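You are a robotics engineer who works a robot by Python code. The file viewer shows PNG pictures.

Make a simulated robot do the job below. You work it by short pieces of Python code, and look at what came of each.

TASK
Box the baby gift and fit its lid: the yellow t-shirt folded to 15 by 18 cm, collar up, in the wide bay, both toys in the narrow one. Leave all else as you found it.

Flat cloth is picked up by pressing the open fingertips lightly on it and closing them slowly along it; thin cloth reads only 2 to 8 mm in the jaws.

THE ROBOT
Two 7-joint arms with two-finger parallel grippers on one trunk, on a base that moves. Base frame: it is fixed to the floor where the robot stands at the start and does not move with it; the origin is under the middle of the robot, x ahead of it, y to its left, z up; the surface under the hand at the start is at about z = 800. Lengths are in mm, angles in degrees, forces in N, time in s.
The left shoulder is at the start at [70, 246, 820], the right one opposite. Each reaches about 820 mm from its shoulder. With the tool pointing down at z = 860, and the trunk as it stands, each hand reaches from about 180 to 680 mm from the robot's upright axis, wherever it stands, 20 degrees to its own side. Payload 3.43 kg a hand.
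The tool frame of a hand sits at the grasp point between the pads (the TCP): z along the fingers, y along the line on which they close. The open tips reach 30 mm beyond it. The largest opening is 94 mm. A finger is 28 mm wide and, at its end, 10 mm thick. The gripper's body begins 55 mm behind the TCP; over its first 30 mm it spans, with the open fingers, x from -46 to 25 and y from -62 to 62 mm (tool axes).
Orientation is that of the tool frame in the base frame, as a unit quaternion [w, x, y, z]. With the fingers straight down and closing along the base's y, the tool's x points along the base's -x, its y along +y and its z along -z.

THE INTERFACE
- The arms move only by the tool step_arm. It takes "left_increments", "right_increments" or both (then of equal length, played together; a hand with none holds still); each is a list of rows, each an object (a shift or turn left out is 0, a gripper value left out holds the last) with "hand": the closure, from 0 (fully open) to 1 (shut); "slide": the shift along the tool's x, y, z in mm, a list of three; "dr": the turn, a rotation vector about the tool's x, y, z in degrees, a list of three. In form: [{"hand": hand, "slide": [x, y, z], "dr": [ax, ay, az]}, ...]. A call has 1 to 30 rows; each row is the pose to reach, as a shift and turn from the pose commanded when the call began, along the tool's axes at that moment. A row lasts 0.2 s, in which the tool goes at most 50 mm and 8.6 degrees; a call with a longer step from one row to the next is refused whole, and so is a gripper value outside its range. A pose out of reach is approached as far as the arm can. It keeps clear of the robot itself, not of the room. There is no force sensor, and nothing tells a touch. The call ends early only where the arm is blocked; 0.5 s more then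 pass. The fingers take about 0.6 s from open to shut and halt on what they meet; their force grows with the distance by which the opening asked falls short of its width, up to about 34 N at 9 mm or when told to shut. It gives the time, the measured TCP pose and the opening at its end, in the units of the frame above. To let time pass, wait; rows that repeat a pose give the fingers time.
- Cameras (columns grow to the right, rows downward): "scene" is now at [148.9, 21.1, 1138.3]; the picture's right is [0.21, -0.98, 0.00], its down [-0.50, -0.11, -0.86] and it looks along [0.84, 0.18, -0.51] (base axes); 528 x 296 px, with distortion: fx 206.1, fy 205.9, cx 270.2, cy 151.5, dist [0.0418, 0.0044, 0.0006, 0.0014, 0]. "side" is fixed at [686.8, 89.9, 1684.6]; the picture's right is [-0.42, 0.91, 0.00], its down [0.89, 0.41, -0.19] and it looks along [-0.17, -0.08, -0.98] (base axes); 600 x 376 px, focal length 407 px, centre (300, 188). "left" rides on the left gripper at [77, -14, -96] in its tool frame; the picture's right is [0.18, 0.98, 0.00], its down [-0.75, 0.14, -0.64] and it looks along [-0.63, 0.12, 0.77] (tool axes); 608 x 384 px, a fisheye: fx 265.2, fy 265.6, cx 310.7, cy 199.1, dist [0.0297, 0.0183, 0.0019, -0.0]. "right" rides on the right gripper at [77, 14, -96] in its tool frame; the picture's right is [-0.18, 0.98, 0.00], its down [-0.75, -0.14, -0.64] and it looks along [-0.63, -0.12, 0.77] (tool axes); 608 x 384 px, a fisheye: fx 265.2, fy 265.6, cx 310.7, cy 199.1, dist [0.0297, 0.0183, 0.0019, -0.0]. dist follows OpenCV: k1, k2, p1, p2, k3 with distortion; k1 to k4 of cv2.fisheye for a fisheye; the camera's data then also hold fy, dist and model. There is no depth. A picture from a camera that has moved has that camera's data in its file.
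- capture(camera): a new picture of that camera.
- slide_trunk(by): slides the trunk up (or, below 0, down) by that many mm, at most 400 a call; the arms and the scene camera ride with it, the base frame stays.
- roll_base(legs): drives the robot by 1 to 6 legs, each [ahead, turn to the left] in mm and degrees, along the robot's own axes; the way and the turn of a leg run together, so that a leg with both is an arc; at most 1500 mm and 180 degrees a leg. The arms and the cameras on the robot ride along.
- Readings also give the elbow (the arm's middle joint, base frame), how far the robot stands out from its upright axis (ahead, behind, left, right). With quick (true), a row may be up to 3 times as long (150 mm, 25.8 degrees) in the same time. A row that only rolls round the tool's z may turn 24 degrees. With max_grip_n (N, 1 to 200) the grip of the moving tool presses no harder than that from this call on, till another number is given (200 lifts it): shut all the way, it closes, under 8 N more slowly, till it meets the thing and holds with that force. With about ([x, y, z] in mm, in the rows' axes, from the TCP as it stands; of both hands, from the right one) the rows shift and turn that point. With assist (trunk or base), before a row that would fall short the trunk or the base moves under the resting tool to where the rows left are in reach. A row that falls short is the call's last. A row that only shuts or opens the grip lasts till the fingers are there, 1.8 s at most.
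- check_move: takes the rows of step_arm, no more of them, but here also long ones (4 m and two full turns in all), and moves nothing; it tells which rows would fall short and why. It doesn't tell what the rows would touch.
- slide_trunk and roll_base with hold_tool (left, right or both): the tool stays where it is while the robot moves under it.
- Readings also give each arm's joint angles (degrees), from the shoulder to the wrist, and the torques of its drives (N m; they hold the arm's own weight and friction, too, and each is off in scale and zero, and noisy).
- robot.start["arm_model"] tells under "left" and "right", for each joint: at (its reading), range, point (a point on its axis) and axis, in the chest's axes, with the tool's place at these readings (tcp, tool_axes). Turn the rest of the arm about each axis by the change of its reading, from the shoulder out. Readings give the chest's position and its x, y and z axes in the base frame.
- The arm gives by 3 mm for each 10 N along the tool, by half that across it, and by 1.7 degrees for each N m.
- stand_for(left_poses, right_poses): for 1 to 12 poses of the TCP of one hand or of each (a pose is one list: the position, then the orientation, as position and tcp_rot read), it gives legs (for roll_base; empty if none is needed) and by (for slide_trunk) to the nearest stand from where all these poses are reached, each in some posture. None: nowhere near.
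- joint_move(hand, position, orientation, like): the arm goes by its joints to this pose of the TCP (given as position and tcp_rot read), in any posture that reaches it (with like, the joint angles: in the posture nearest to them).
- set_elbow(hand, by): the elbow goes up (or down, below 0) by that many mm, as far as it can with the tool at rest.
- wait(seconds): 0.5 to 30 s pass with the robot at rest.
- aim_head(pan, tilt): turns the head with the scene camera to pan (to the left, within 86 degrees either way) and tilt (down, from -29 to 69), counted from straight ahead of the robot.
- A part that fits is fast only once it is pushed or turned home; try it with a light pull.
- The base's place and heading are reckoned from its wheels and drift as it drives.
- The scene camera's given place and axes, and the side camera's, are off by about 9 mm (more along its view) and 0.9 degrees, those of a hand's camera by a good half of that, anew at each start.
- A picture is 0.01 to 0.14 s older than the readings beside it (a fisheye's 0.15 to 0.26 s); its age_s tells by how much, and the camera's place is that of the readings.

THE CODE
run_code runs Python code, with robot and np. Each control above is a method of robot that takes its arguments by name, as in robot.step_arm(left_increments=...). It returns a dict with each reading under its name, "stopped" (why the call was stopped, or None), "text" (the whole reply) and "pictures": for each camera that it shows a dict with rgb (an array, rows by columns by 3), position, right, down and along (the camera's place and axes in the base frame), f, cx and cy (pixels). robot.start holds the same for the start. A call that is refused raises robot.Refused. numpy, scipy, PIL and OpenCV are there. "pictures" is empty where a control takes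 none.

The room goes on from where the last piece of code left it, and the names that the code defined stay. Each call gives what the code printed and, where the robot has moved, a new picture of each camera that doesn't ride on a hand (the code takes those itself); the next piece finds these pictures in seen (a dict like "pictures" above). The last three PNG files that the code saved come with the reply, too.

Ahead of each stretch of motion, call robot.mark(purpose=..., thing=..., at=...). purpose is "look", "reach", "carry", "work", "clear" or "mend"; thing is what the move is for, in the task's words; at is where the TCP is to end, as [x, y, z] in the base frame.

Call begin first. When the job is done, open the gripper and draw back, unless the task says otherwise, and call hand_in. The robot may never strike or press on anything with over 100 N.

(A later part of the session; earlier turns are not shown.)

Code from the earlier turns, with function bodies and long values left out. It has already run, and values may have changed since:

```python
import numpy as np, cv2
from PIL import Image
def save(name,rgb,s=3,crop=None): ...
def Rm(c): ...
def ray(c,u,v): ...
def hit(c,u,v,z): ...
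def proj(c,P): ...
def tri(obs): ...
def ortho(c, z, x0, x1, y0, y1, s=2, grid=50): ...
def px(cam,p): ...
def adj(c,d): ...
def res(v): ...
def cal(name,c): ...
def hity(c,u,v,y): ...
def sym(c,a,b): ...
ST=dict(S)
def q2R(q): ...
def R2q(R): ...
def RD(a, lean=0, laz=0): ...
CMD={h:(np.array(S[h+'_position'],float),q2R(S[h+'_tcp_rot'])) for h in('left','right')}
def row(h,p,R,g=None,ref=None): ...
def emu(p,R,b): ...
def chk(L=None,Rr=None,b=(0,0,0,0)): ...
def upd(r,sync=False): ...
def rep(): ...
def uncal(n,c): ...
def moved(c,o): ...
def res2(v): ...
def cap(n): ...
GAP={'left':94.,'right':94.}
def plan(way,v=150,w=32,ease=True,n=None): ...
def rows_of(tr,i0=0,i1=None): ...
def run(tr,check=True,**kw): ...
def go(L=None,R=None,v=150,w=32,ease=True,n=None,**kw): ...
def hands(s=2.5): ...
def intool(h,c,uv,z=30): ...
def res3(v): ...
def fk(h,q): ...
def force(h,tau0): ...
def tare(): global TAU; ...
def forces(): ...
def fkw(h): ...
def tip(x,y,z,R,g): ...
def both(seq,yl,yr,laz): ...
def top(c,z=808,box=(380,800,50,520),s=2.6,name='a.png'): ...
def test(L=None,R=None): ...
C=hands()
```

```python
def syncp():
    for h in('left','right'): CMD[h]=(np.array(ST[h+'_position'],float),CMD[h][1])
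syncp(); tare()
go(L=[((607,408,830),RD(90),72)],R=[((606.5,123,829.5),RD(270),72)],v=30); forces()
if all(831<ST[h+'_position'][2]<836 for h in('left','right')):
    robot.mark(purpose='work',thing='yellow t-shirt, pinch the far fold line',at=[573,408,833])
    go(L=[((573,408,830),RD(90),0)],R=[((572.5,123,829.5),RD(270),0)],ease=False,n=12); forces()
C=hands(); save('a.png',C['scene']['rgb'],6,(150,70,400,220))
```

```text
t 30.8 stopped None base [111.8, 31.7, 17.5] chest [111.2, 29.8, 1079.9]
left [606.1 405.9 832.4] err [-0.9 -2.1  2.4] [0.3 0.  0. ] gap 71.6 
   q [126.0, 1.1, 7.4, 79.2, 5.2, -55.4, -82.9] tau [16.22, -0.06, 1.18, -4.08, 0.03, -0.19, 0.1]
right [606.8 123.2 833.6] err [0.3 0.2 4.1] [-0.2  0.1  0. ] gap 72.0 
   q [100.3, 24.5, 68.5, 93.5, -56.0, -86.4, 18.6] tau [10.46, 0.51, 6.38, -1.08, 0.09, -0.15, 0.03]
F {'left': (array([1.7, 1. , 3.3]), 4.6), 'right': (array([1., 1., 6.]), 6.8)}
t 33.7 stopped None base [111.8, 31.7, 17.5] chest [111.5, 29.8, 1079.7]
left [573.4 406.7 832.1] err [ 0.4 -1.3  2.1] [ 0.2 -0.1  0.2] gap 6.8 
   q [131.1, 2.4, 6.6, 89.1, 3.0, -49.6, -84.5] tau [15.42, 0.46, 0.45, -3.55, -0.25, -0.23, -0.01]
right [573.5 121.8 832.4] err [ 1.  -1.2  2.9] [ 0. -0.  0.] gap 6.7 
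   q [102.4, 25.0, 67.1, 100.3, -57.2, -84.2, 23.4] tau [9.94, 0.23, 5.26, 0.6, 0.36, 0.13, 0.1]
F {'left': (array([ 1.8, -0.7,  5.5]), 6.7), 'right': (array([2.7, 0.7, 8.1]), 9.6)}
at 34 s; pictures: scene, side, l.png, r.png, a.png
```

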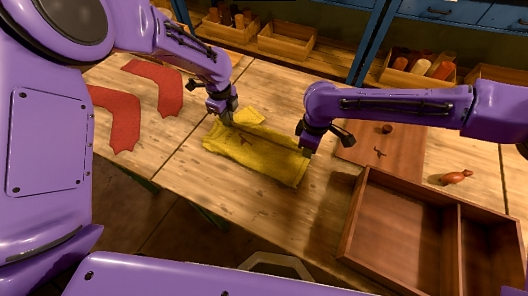

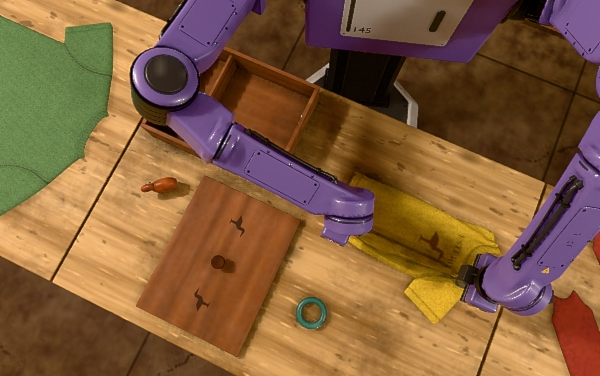

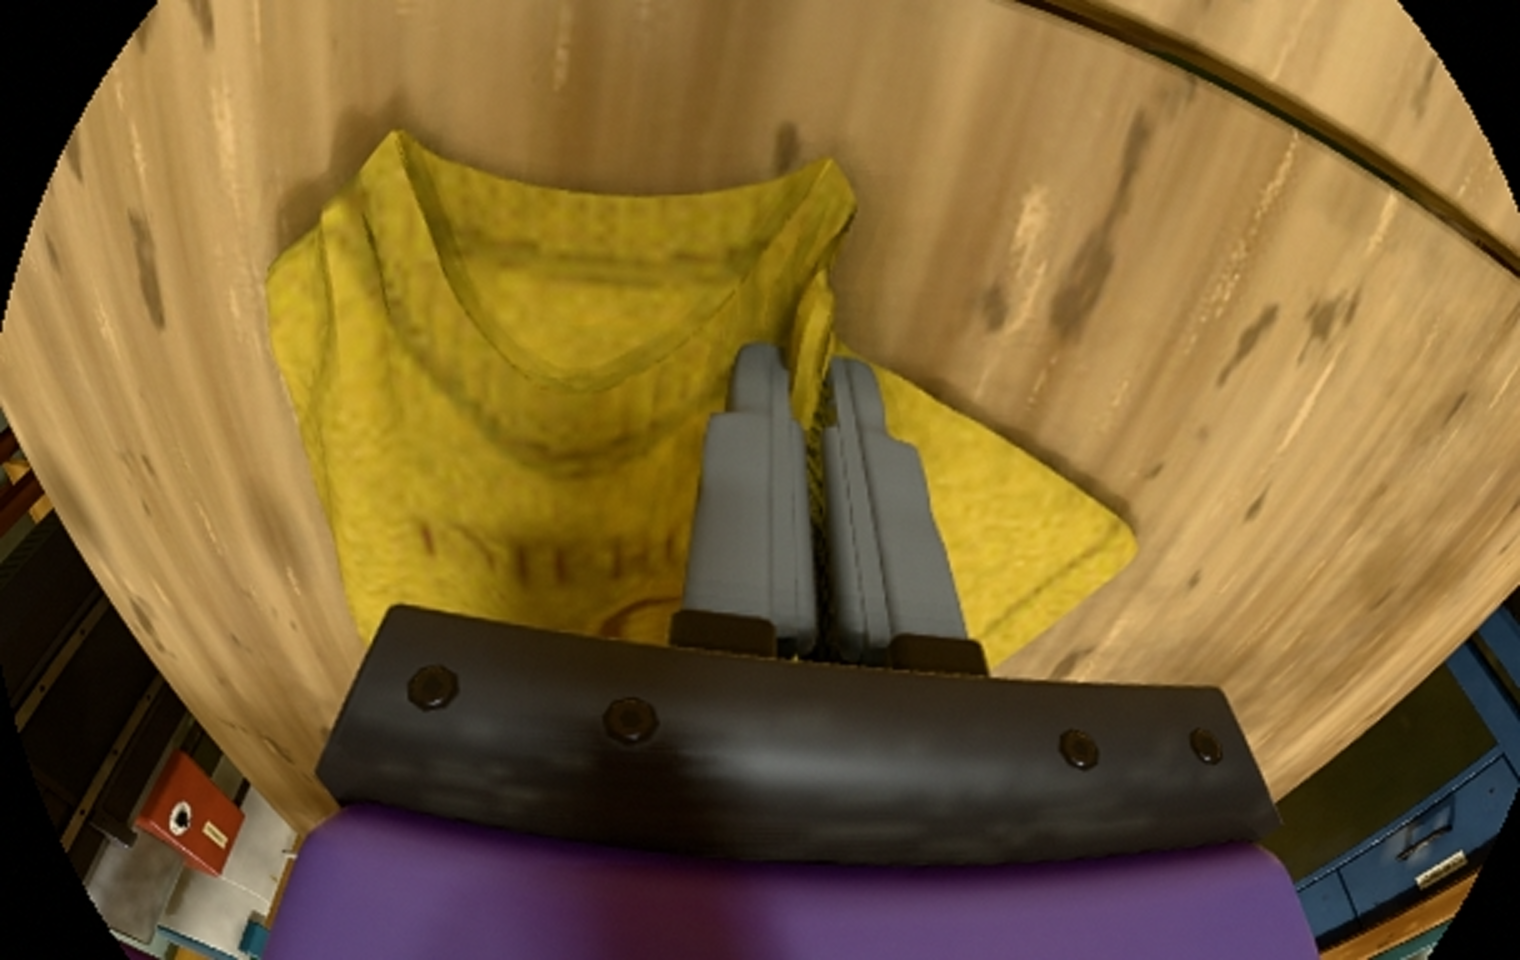

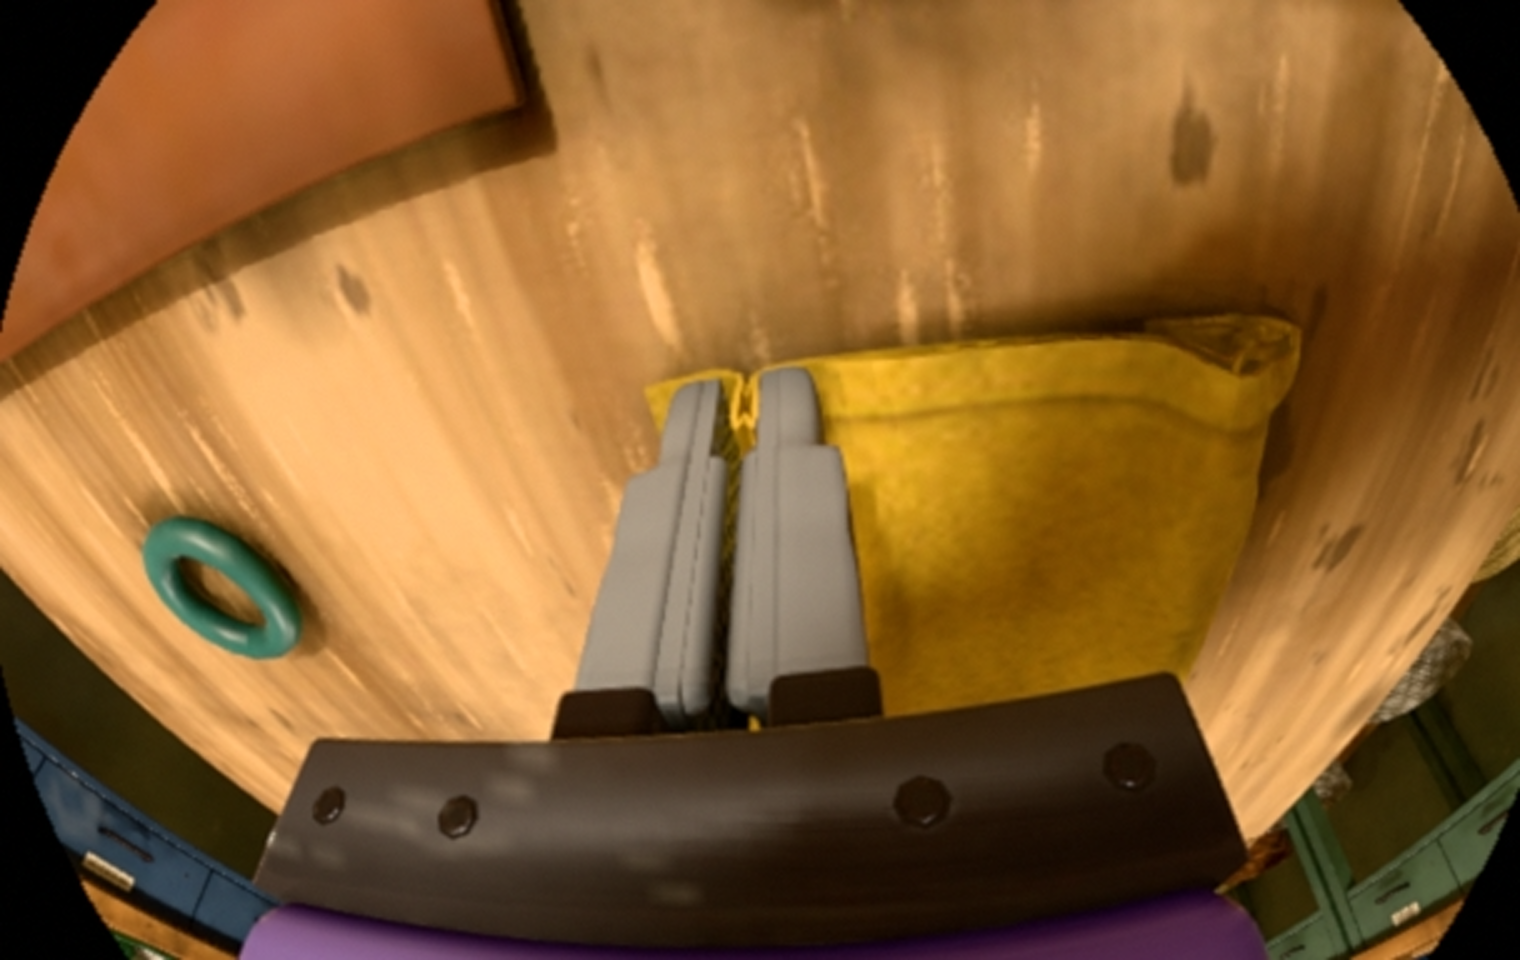

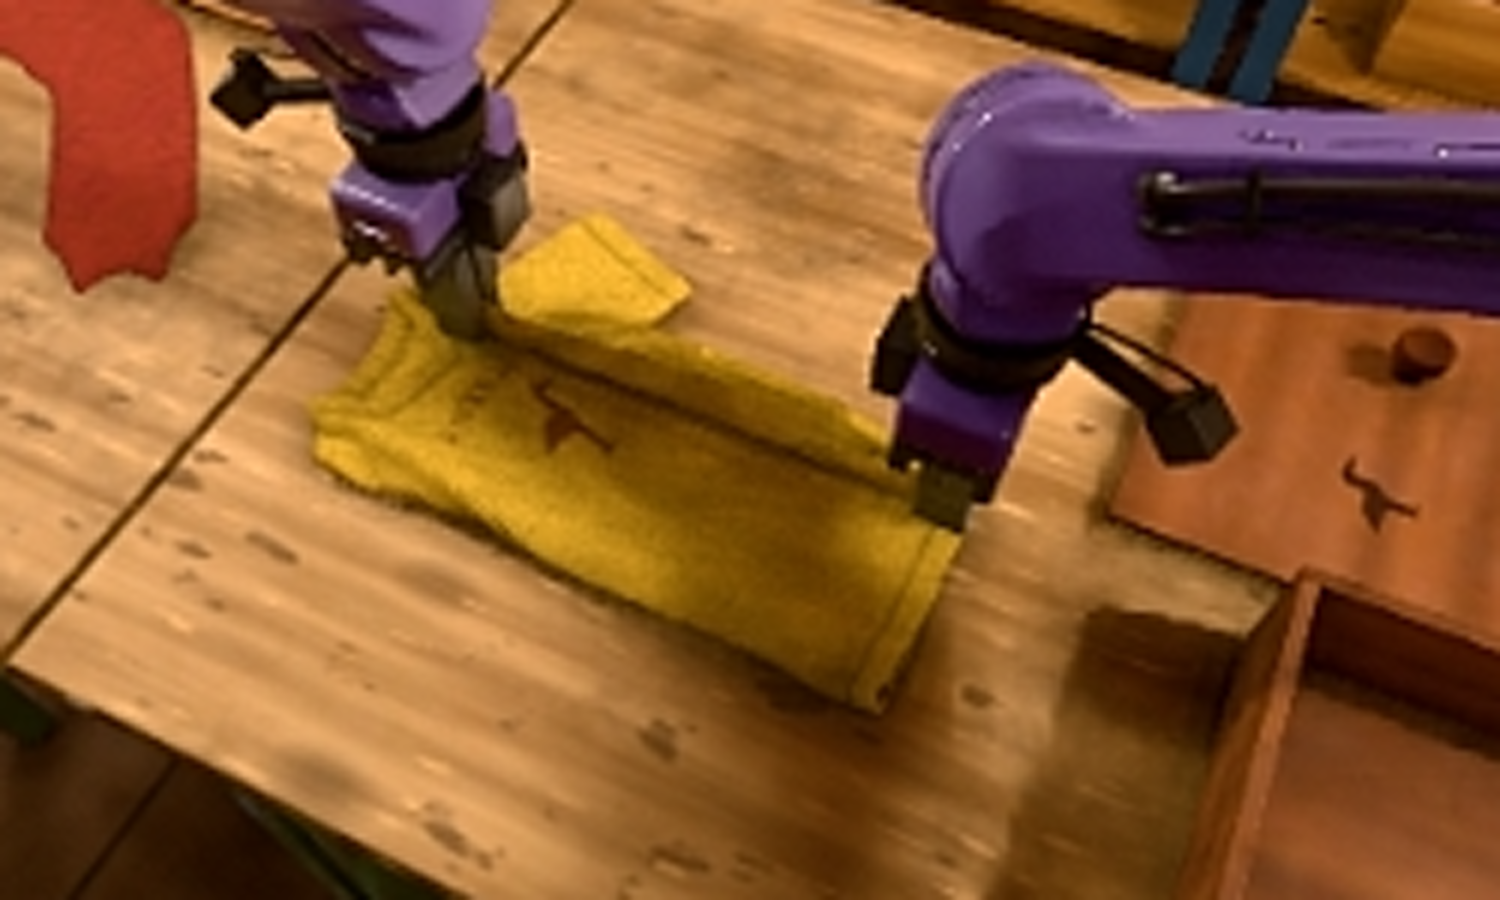

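```python
robot.mark(purpose='work',thing='yellow t-shirt, fold the far side under',at=[485,408,942])
go(**both([(567,820,0,0),(538,867,0,0),(485,912,0,0)],408.5,122.5,0),v=85)
C=hands(); save('a.png',C['side']['rgb'],6,(300,150,550,340))
```

```text
t 36.4 stopped None base [111.8, 31.7, 17.5] chest [111.8, 31.0, 1078.4]
left [484.4 407.1 942.4] err [-0.6 -1.4  0.4] [ 0.2 -0.1  0.1] gap 4.7 
   q [158.8, 6.3, 3.6, 111.7, 4.8, -55.7, -84.8] tau [12.69, -0.51, 1.13, -5.82, -0.11, 0.01, 0.05]
right [488.  122.5 941.3] err [ 3.   0.  -0.7] [-0.2  0.3  0. ] gap 6.3 
   q [118.5, 25.8, 72.6, 114.5, -40.6, -91.1, 36.6] tau [11.56, 0.86, 8.75, -4.45, 0.09, -0.29, -0.08]
at 36 s; pictures: scene, side, l.png, r.png, a.png
```

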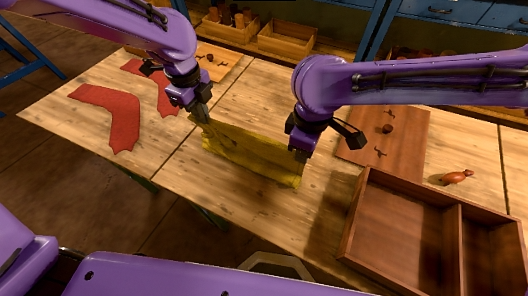

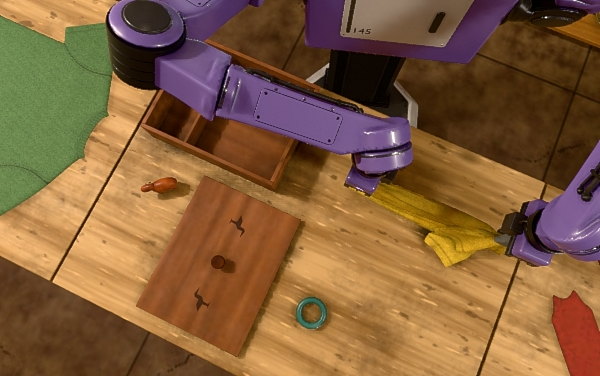

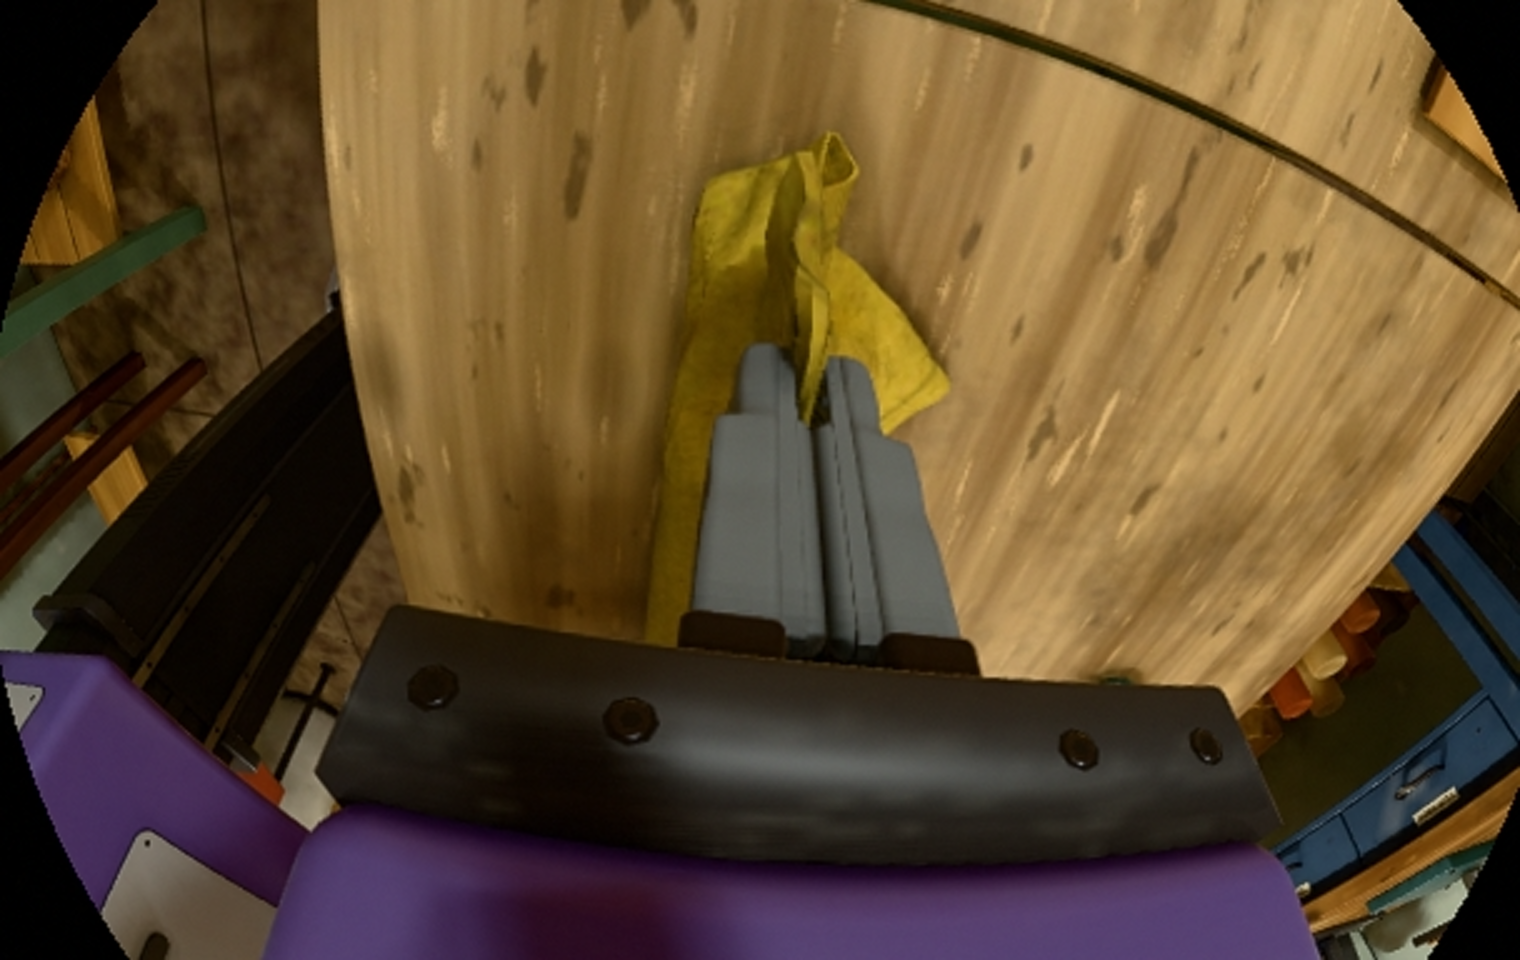

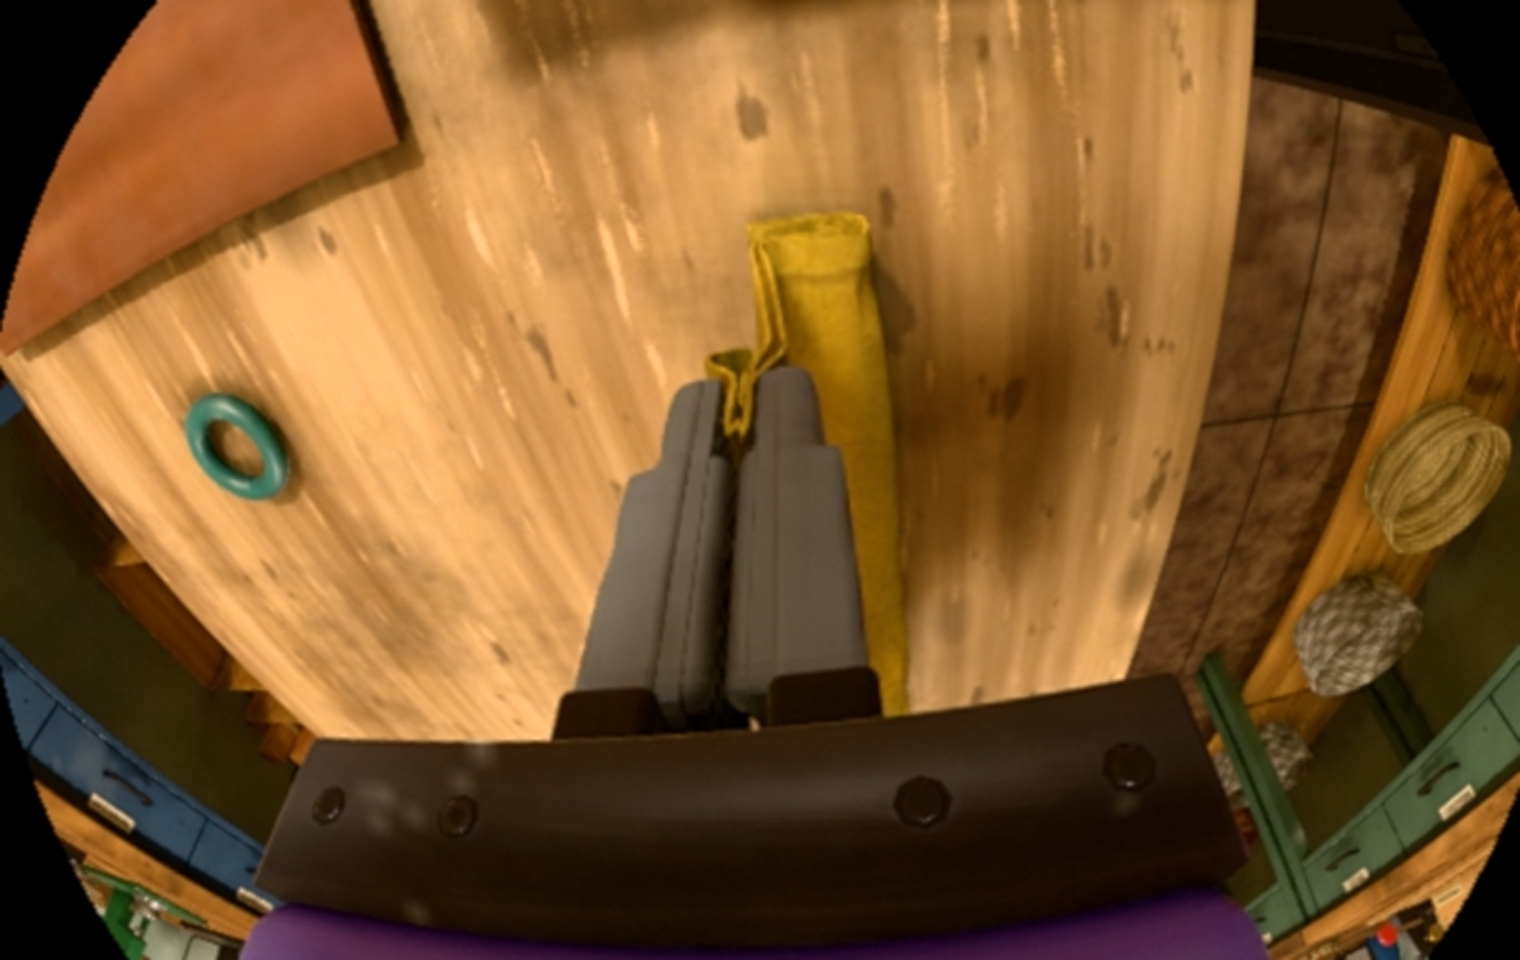

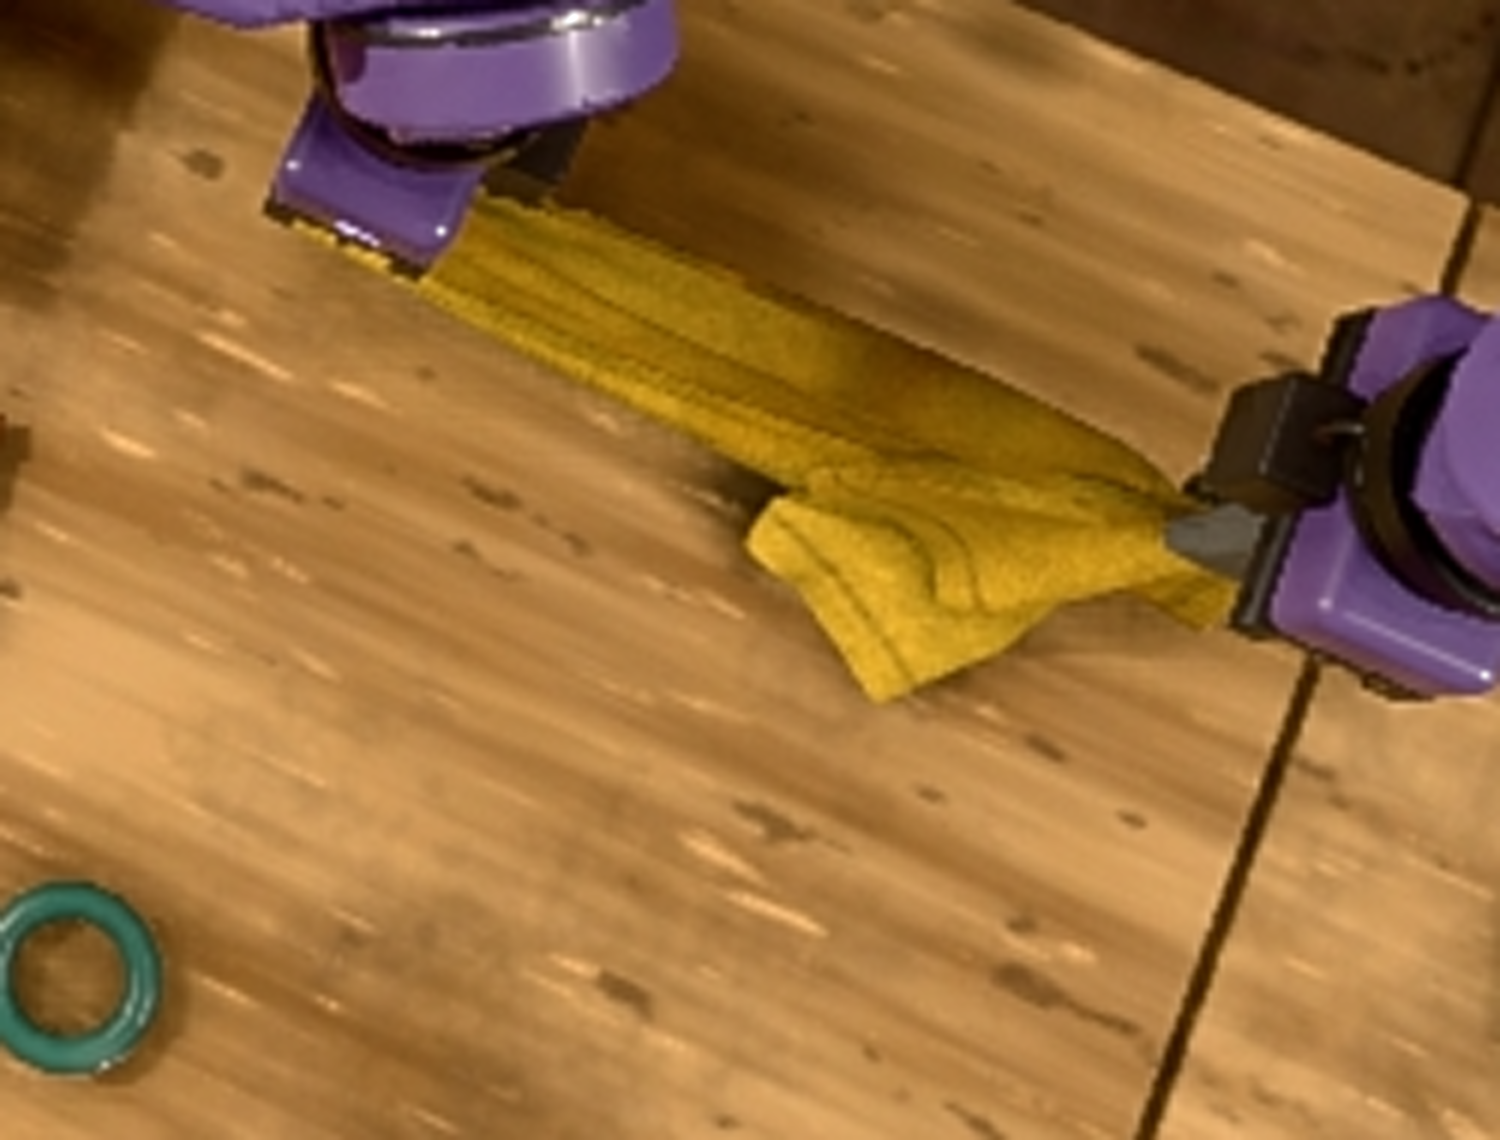

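```python
print(hit(C['side'],300+880/6,150+700/6,805).round())
seq=[(508,904,13,0),(541,858,26,0),(558,823,33,0),(575,815,35,0)]
test(**both(seq+[(572,820,35,26),(610,828,21,26)],408.5,122.5,0))
robot.mark(purpose='work',thing='yellow t-shirt, fold the far side under',at=[592,408,840])
go(**both(seq,408.5,122.5,0),v=75,w=24)
C=hands(); top(C['side'])
```

```text
[561. 366. 805.]
every row is in reach
t 39.4 stopped None base [111.8, 31.7, 17.5] chest [111.6, 30.9, 1078.2]
left [592.2 408.3 839.9] err [-0.  -0.2  0.3] [ 0.3 -0.2 -0.3] gap 4.6 
   q [100.9, -4.1, 7.1, 34.7, 31.6, -125.6, -54.8] tau [20.72, 0.58, 0.43, -6.61, -0.3, -0.51, 0.1]
right [589.5 122.3 837.6] err [-2.7 -0.2 -2. ] [ 0.3  0.1 -0.2] gap 4.7 
   q [92.9, 19.2, 70.9, 69.8, -14.1, -108.9, 6.6] tau [14.89, 0.25, 8.29, -1.67, 0.3, -0.1, 0.01]
at 39 s; pictures: scene, side, l.png, r.png, a.png
```

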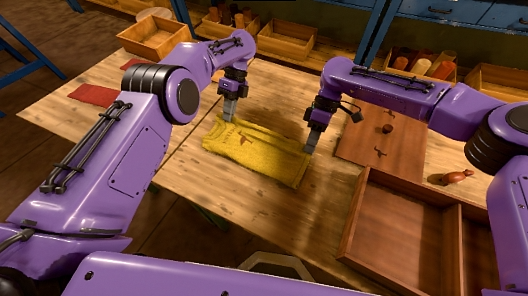

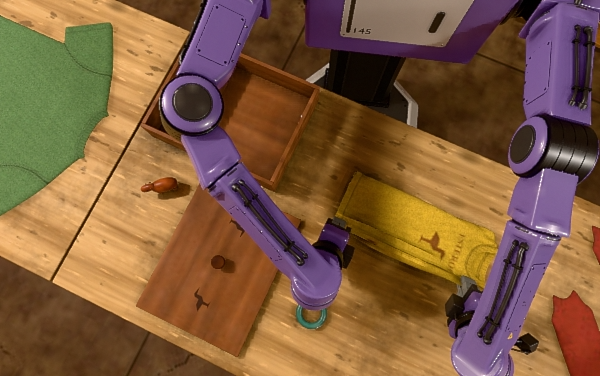

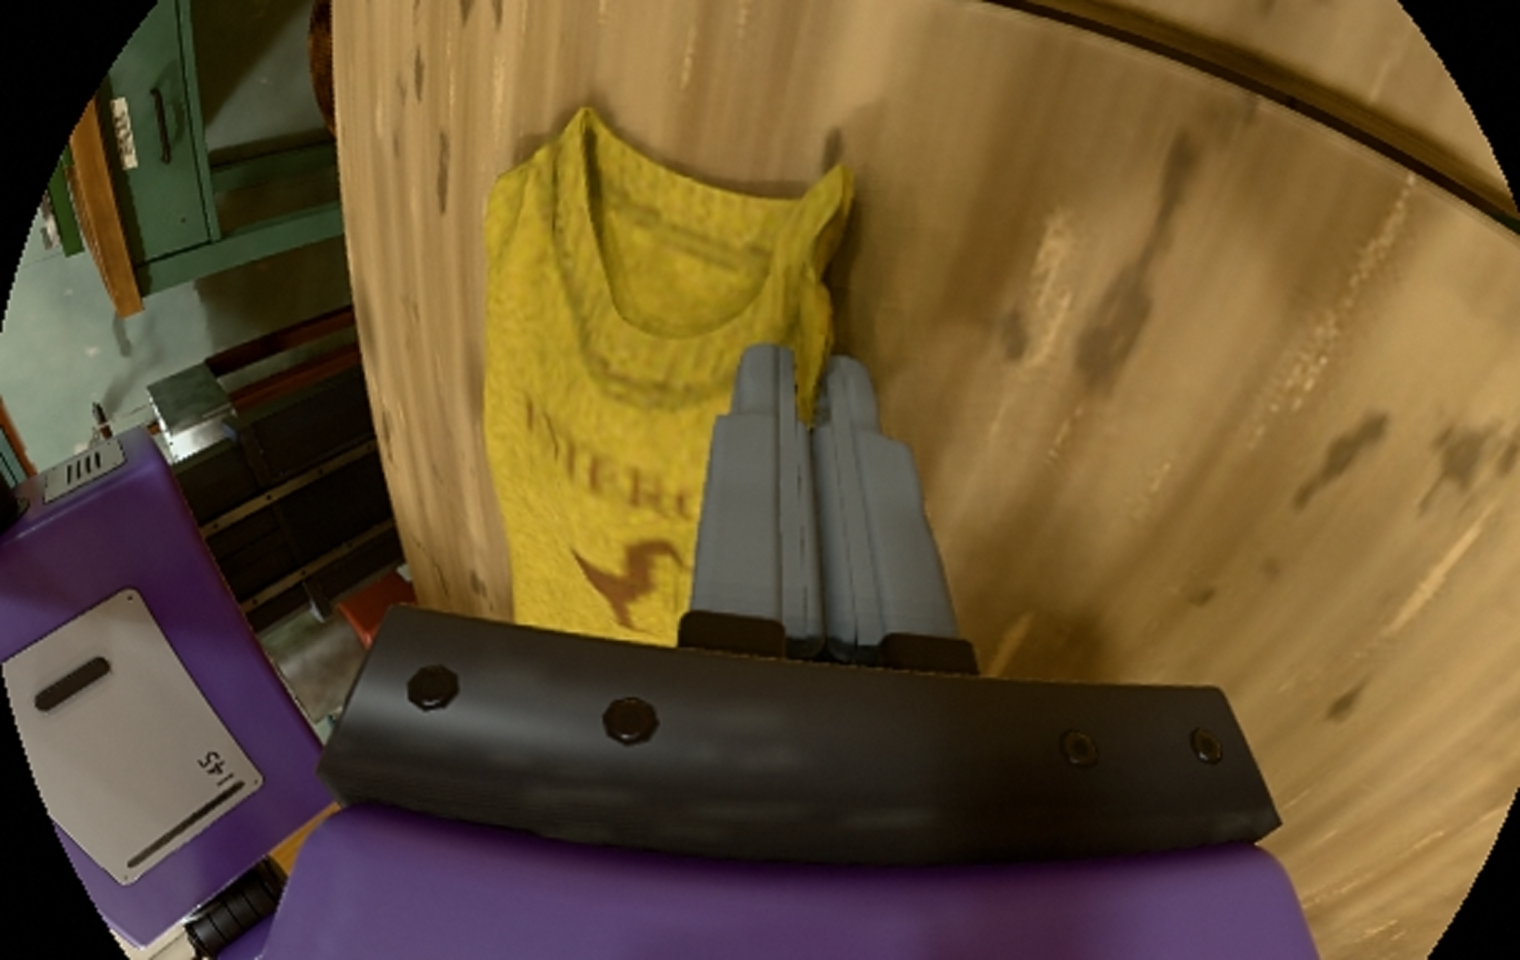

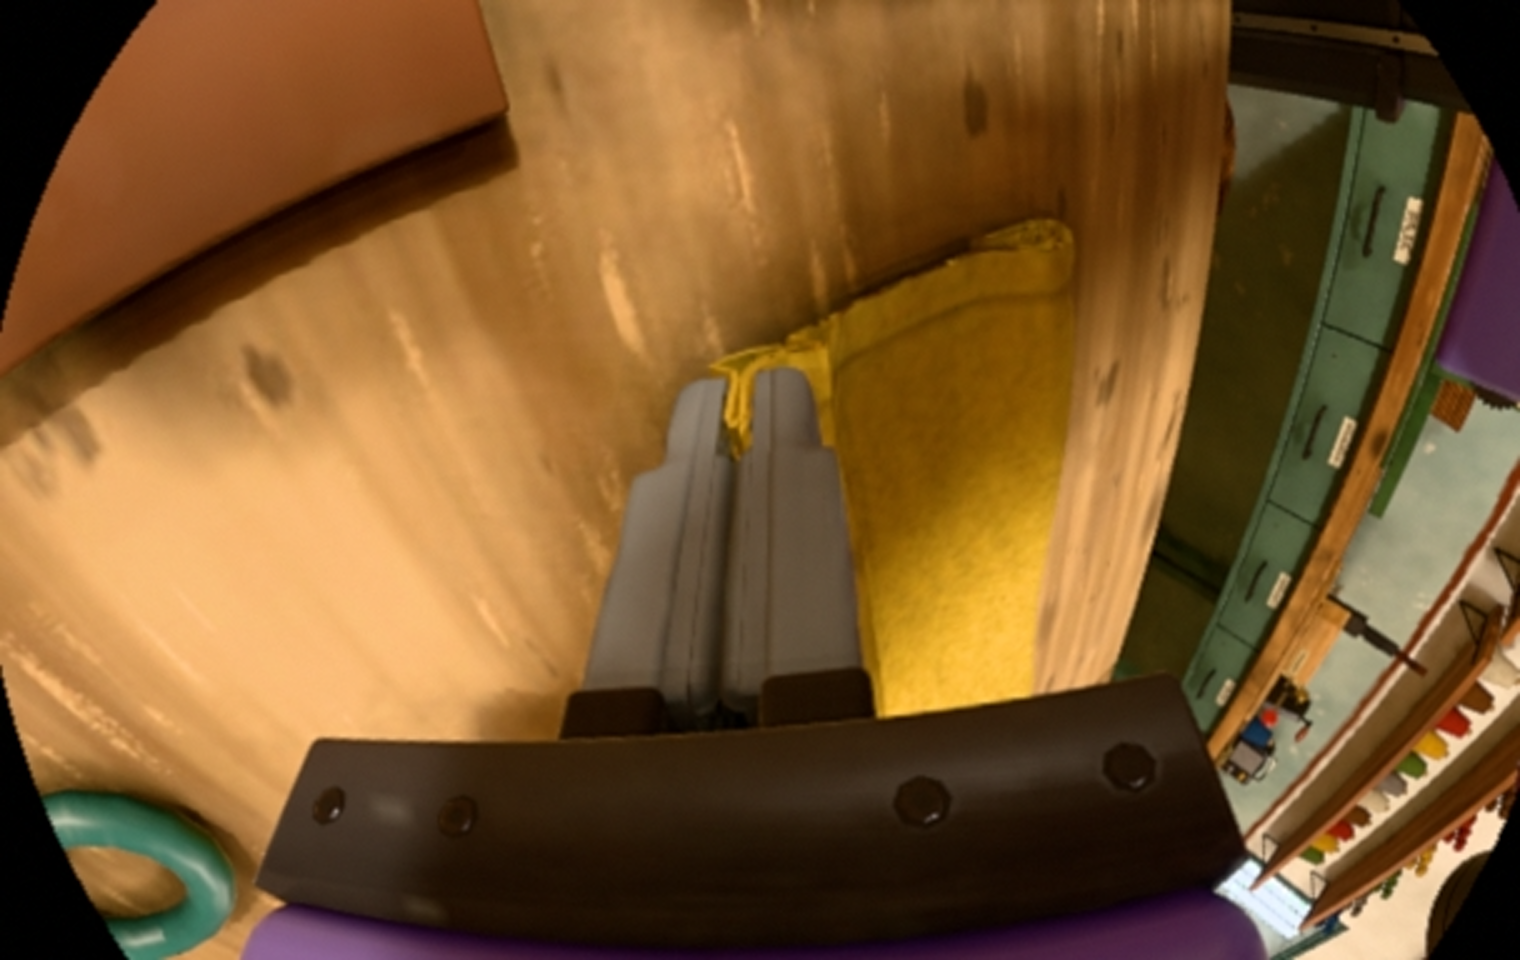

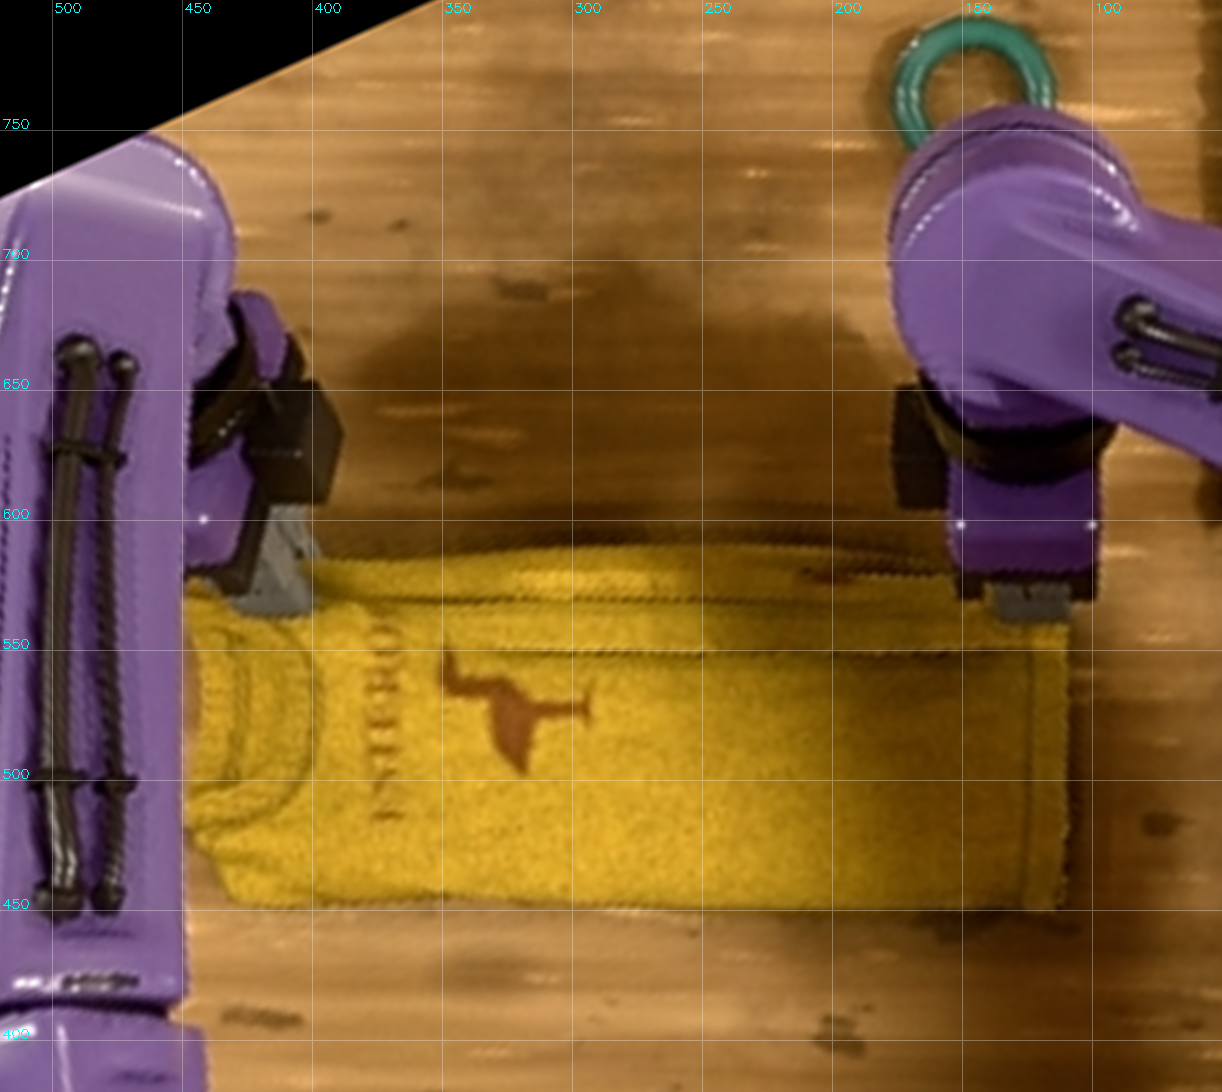

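```python
save('a.png',C['right']['rgb'],9,(260,75,440,200)); save('b.png',C['scene']['rgb'],11,(190,95,330,200))
Image.fromarray(ortho(C['right'],806,430,630,80,250,6)).save('c.png')
```

```text
at 39 s; pictures: a.png, b.png, c.png
```

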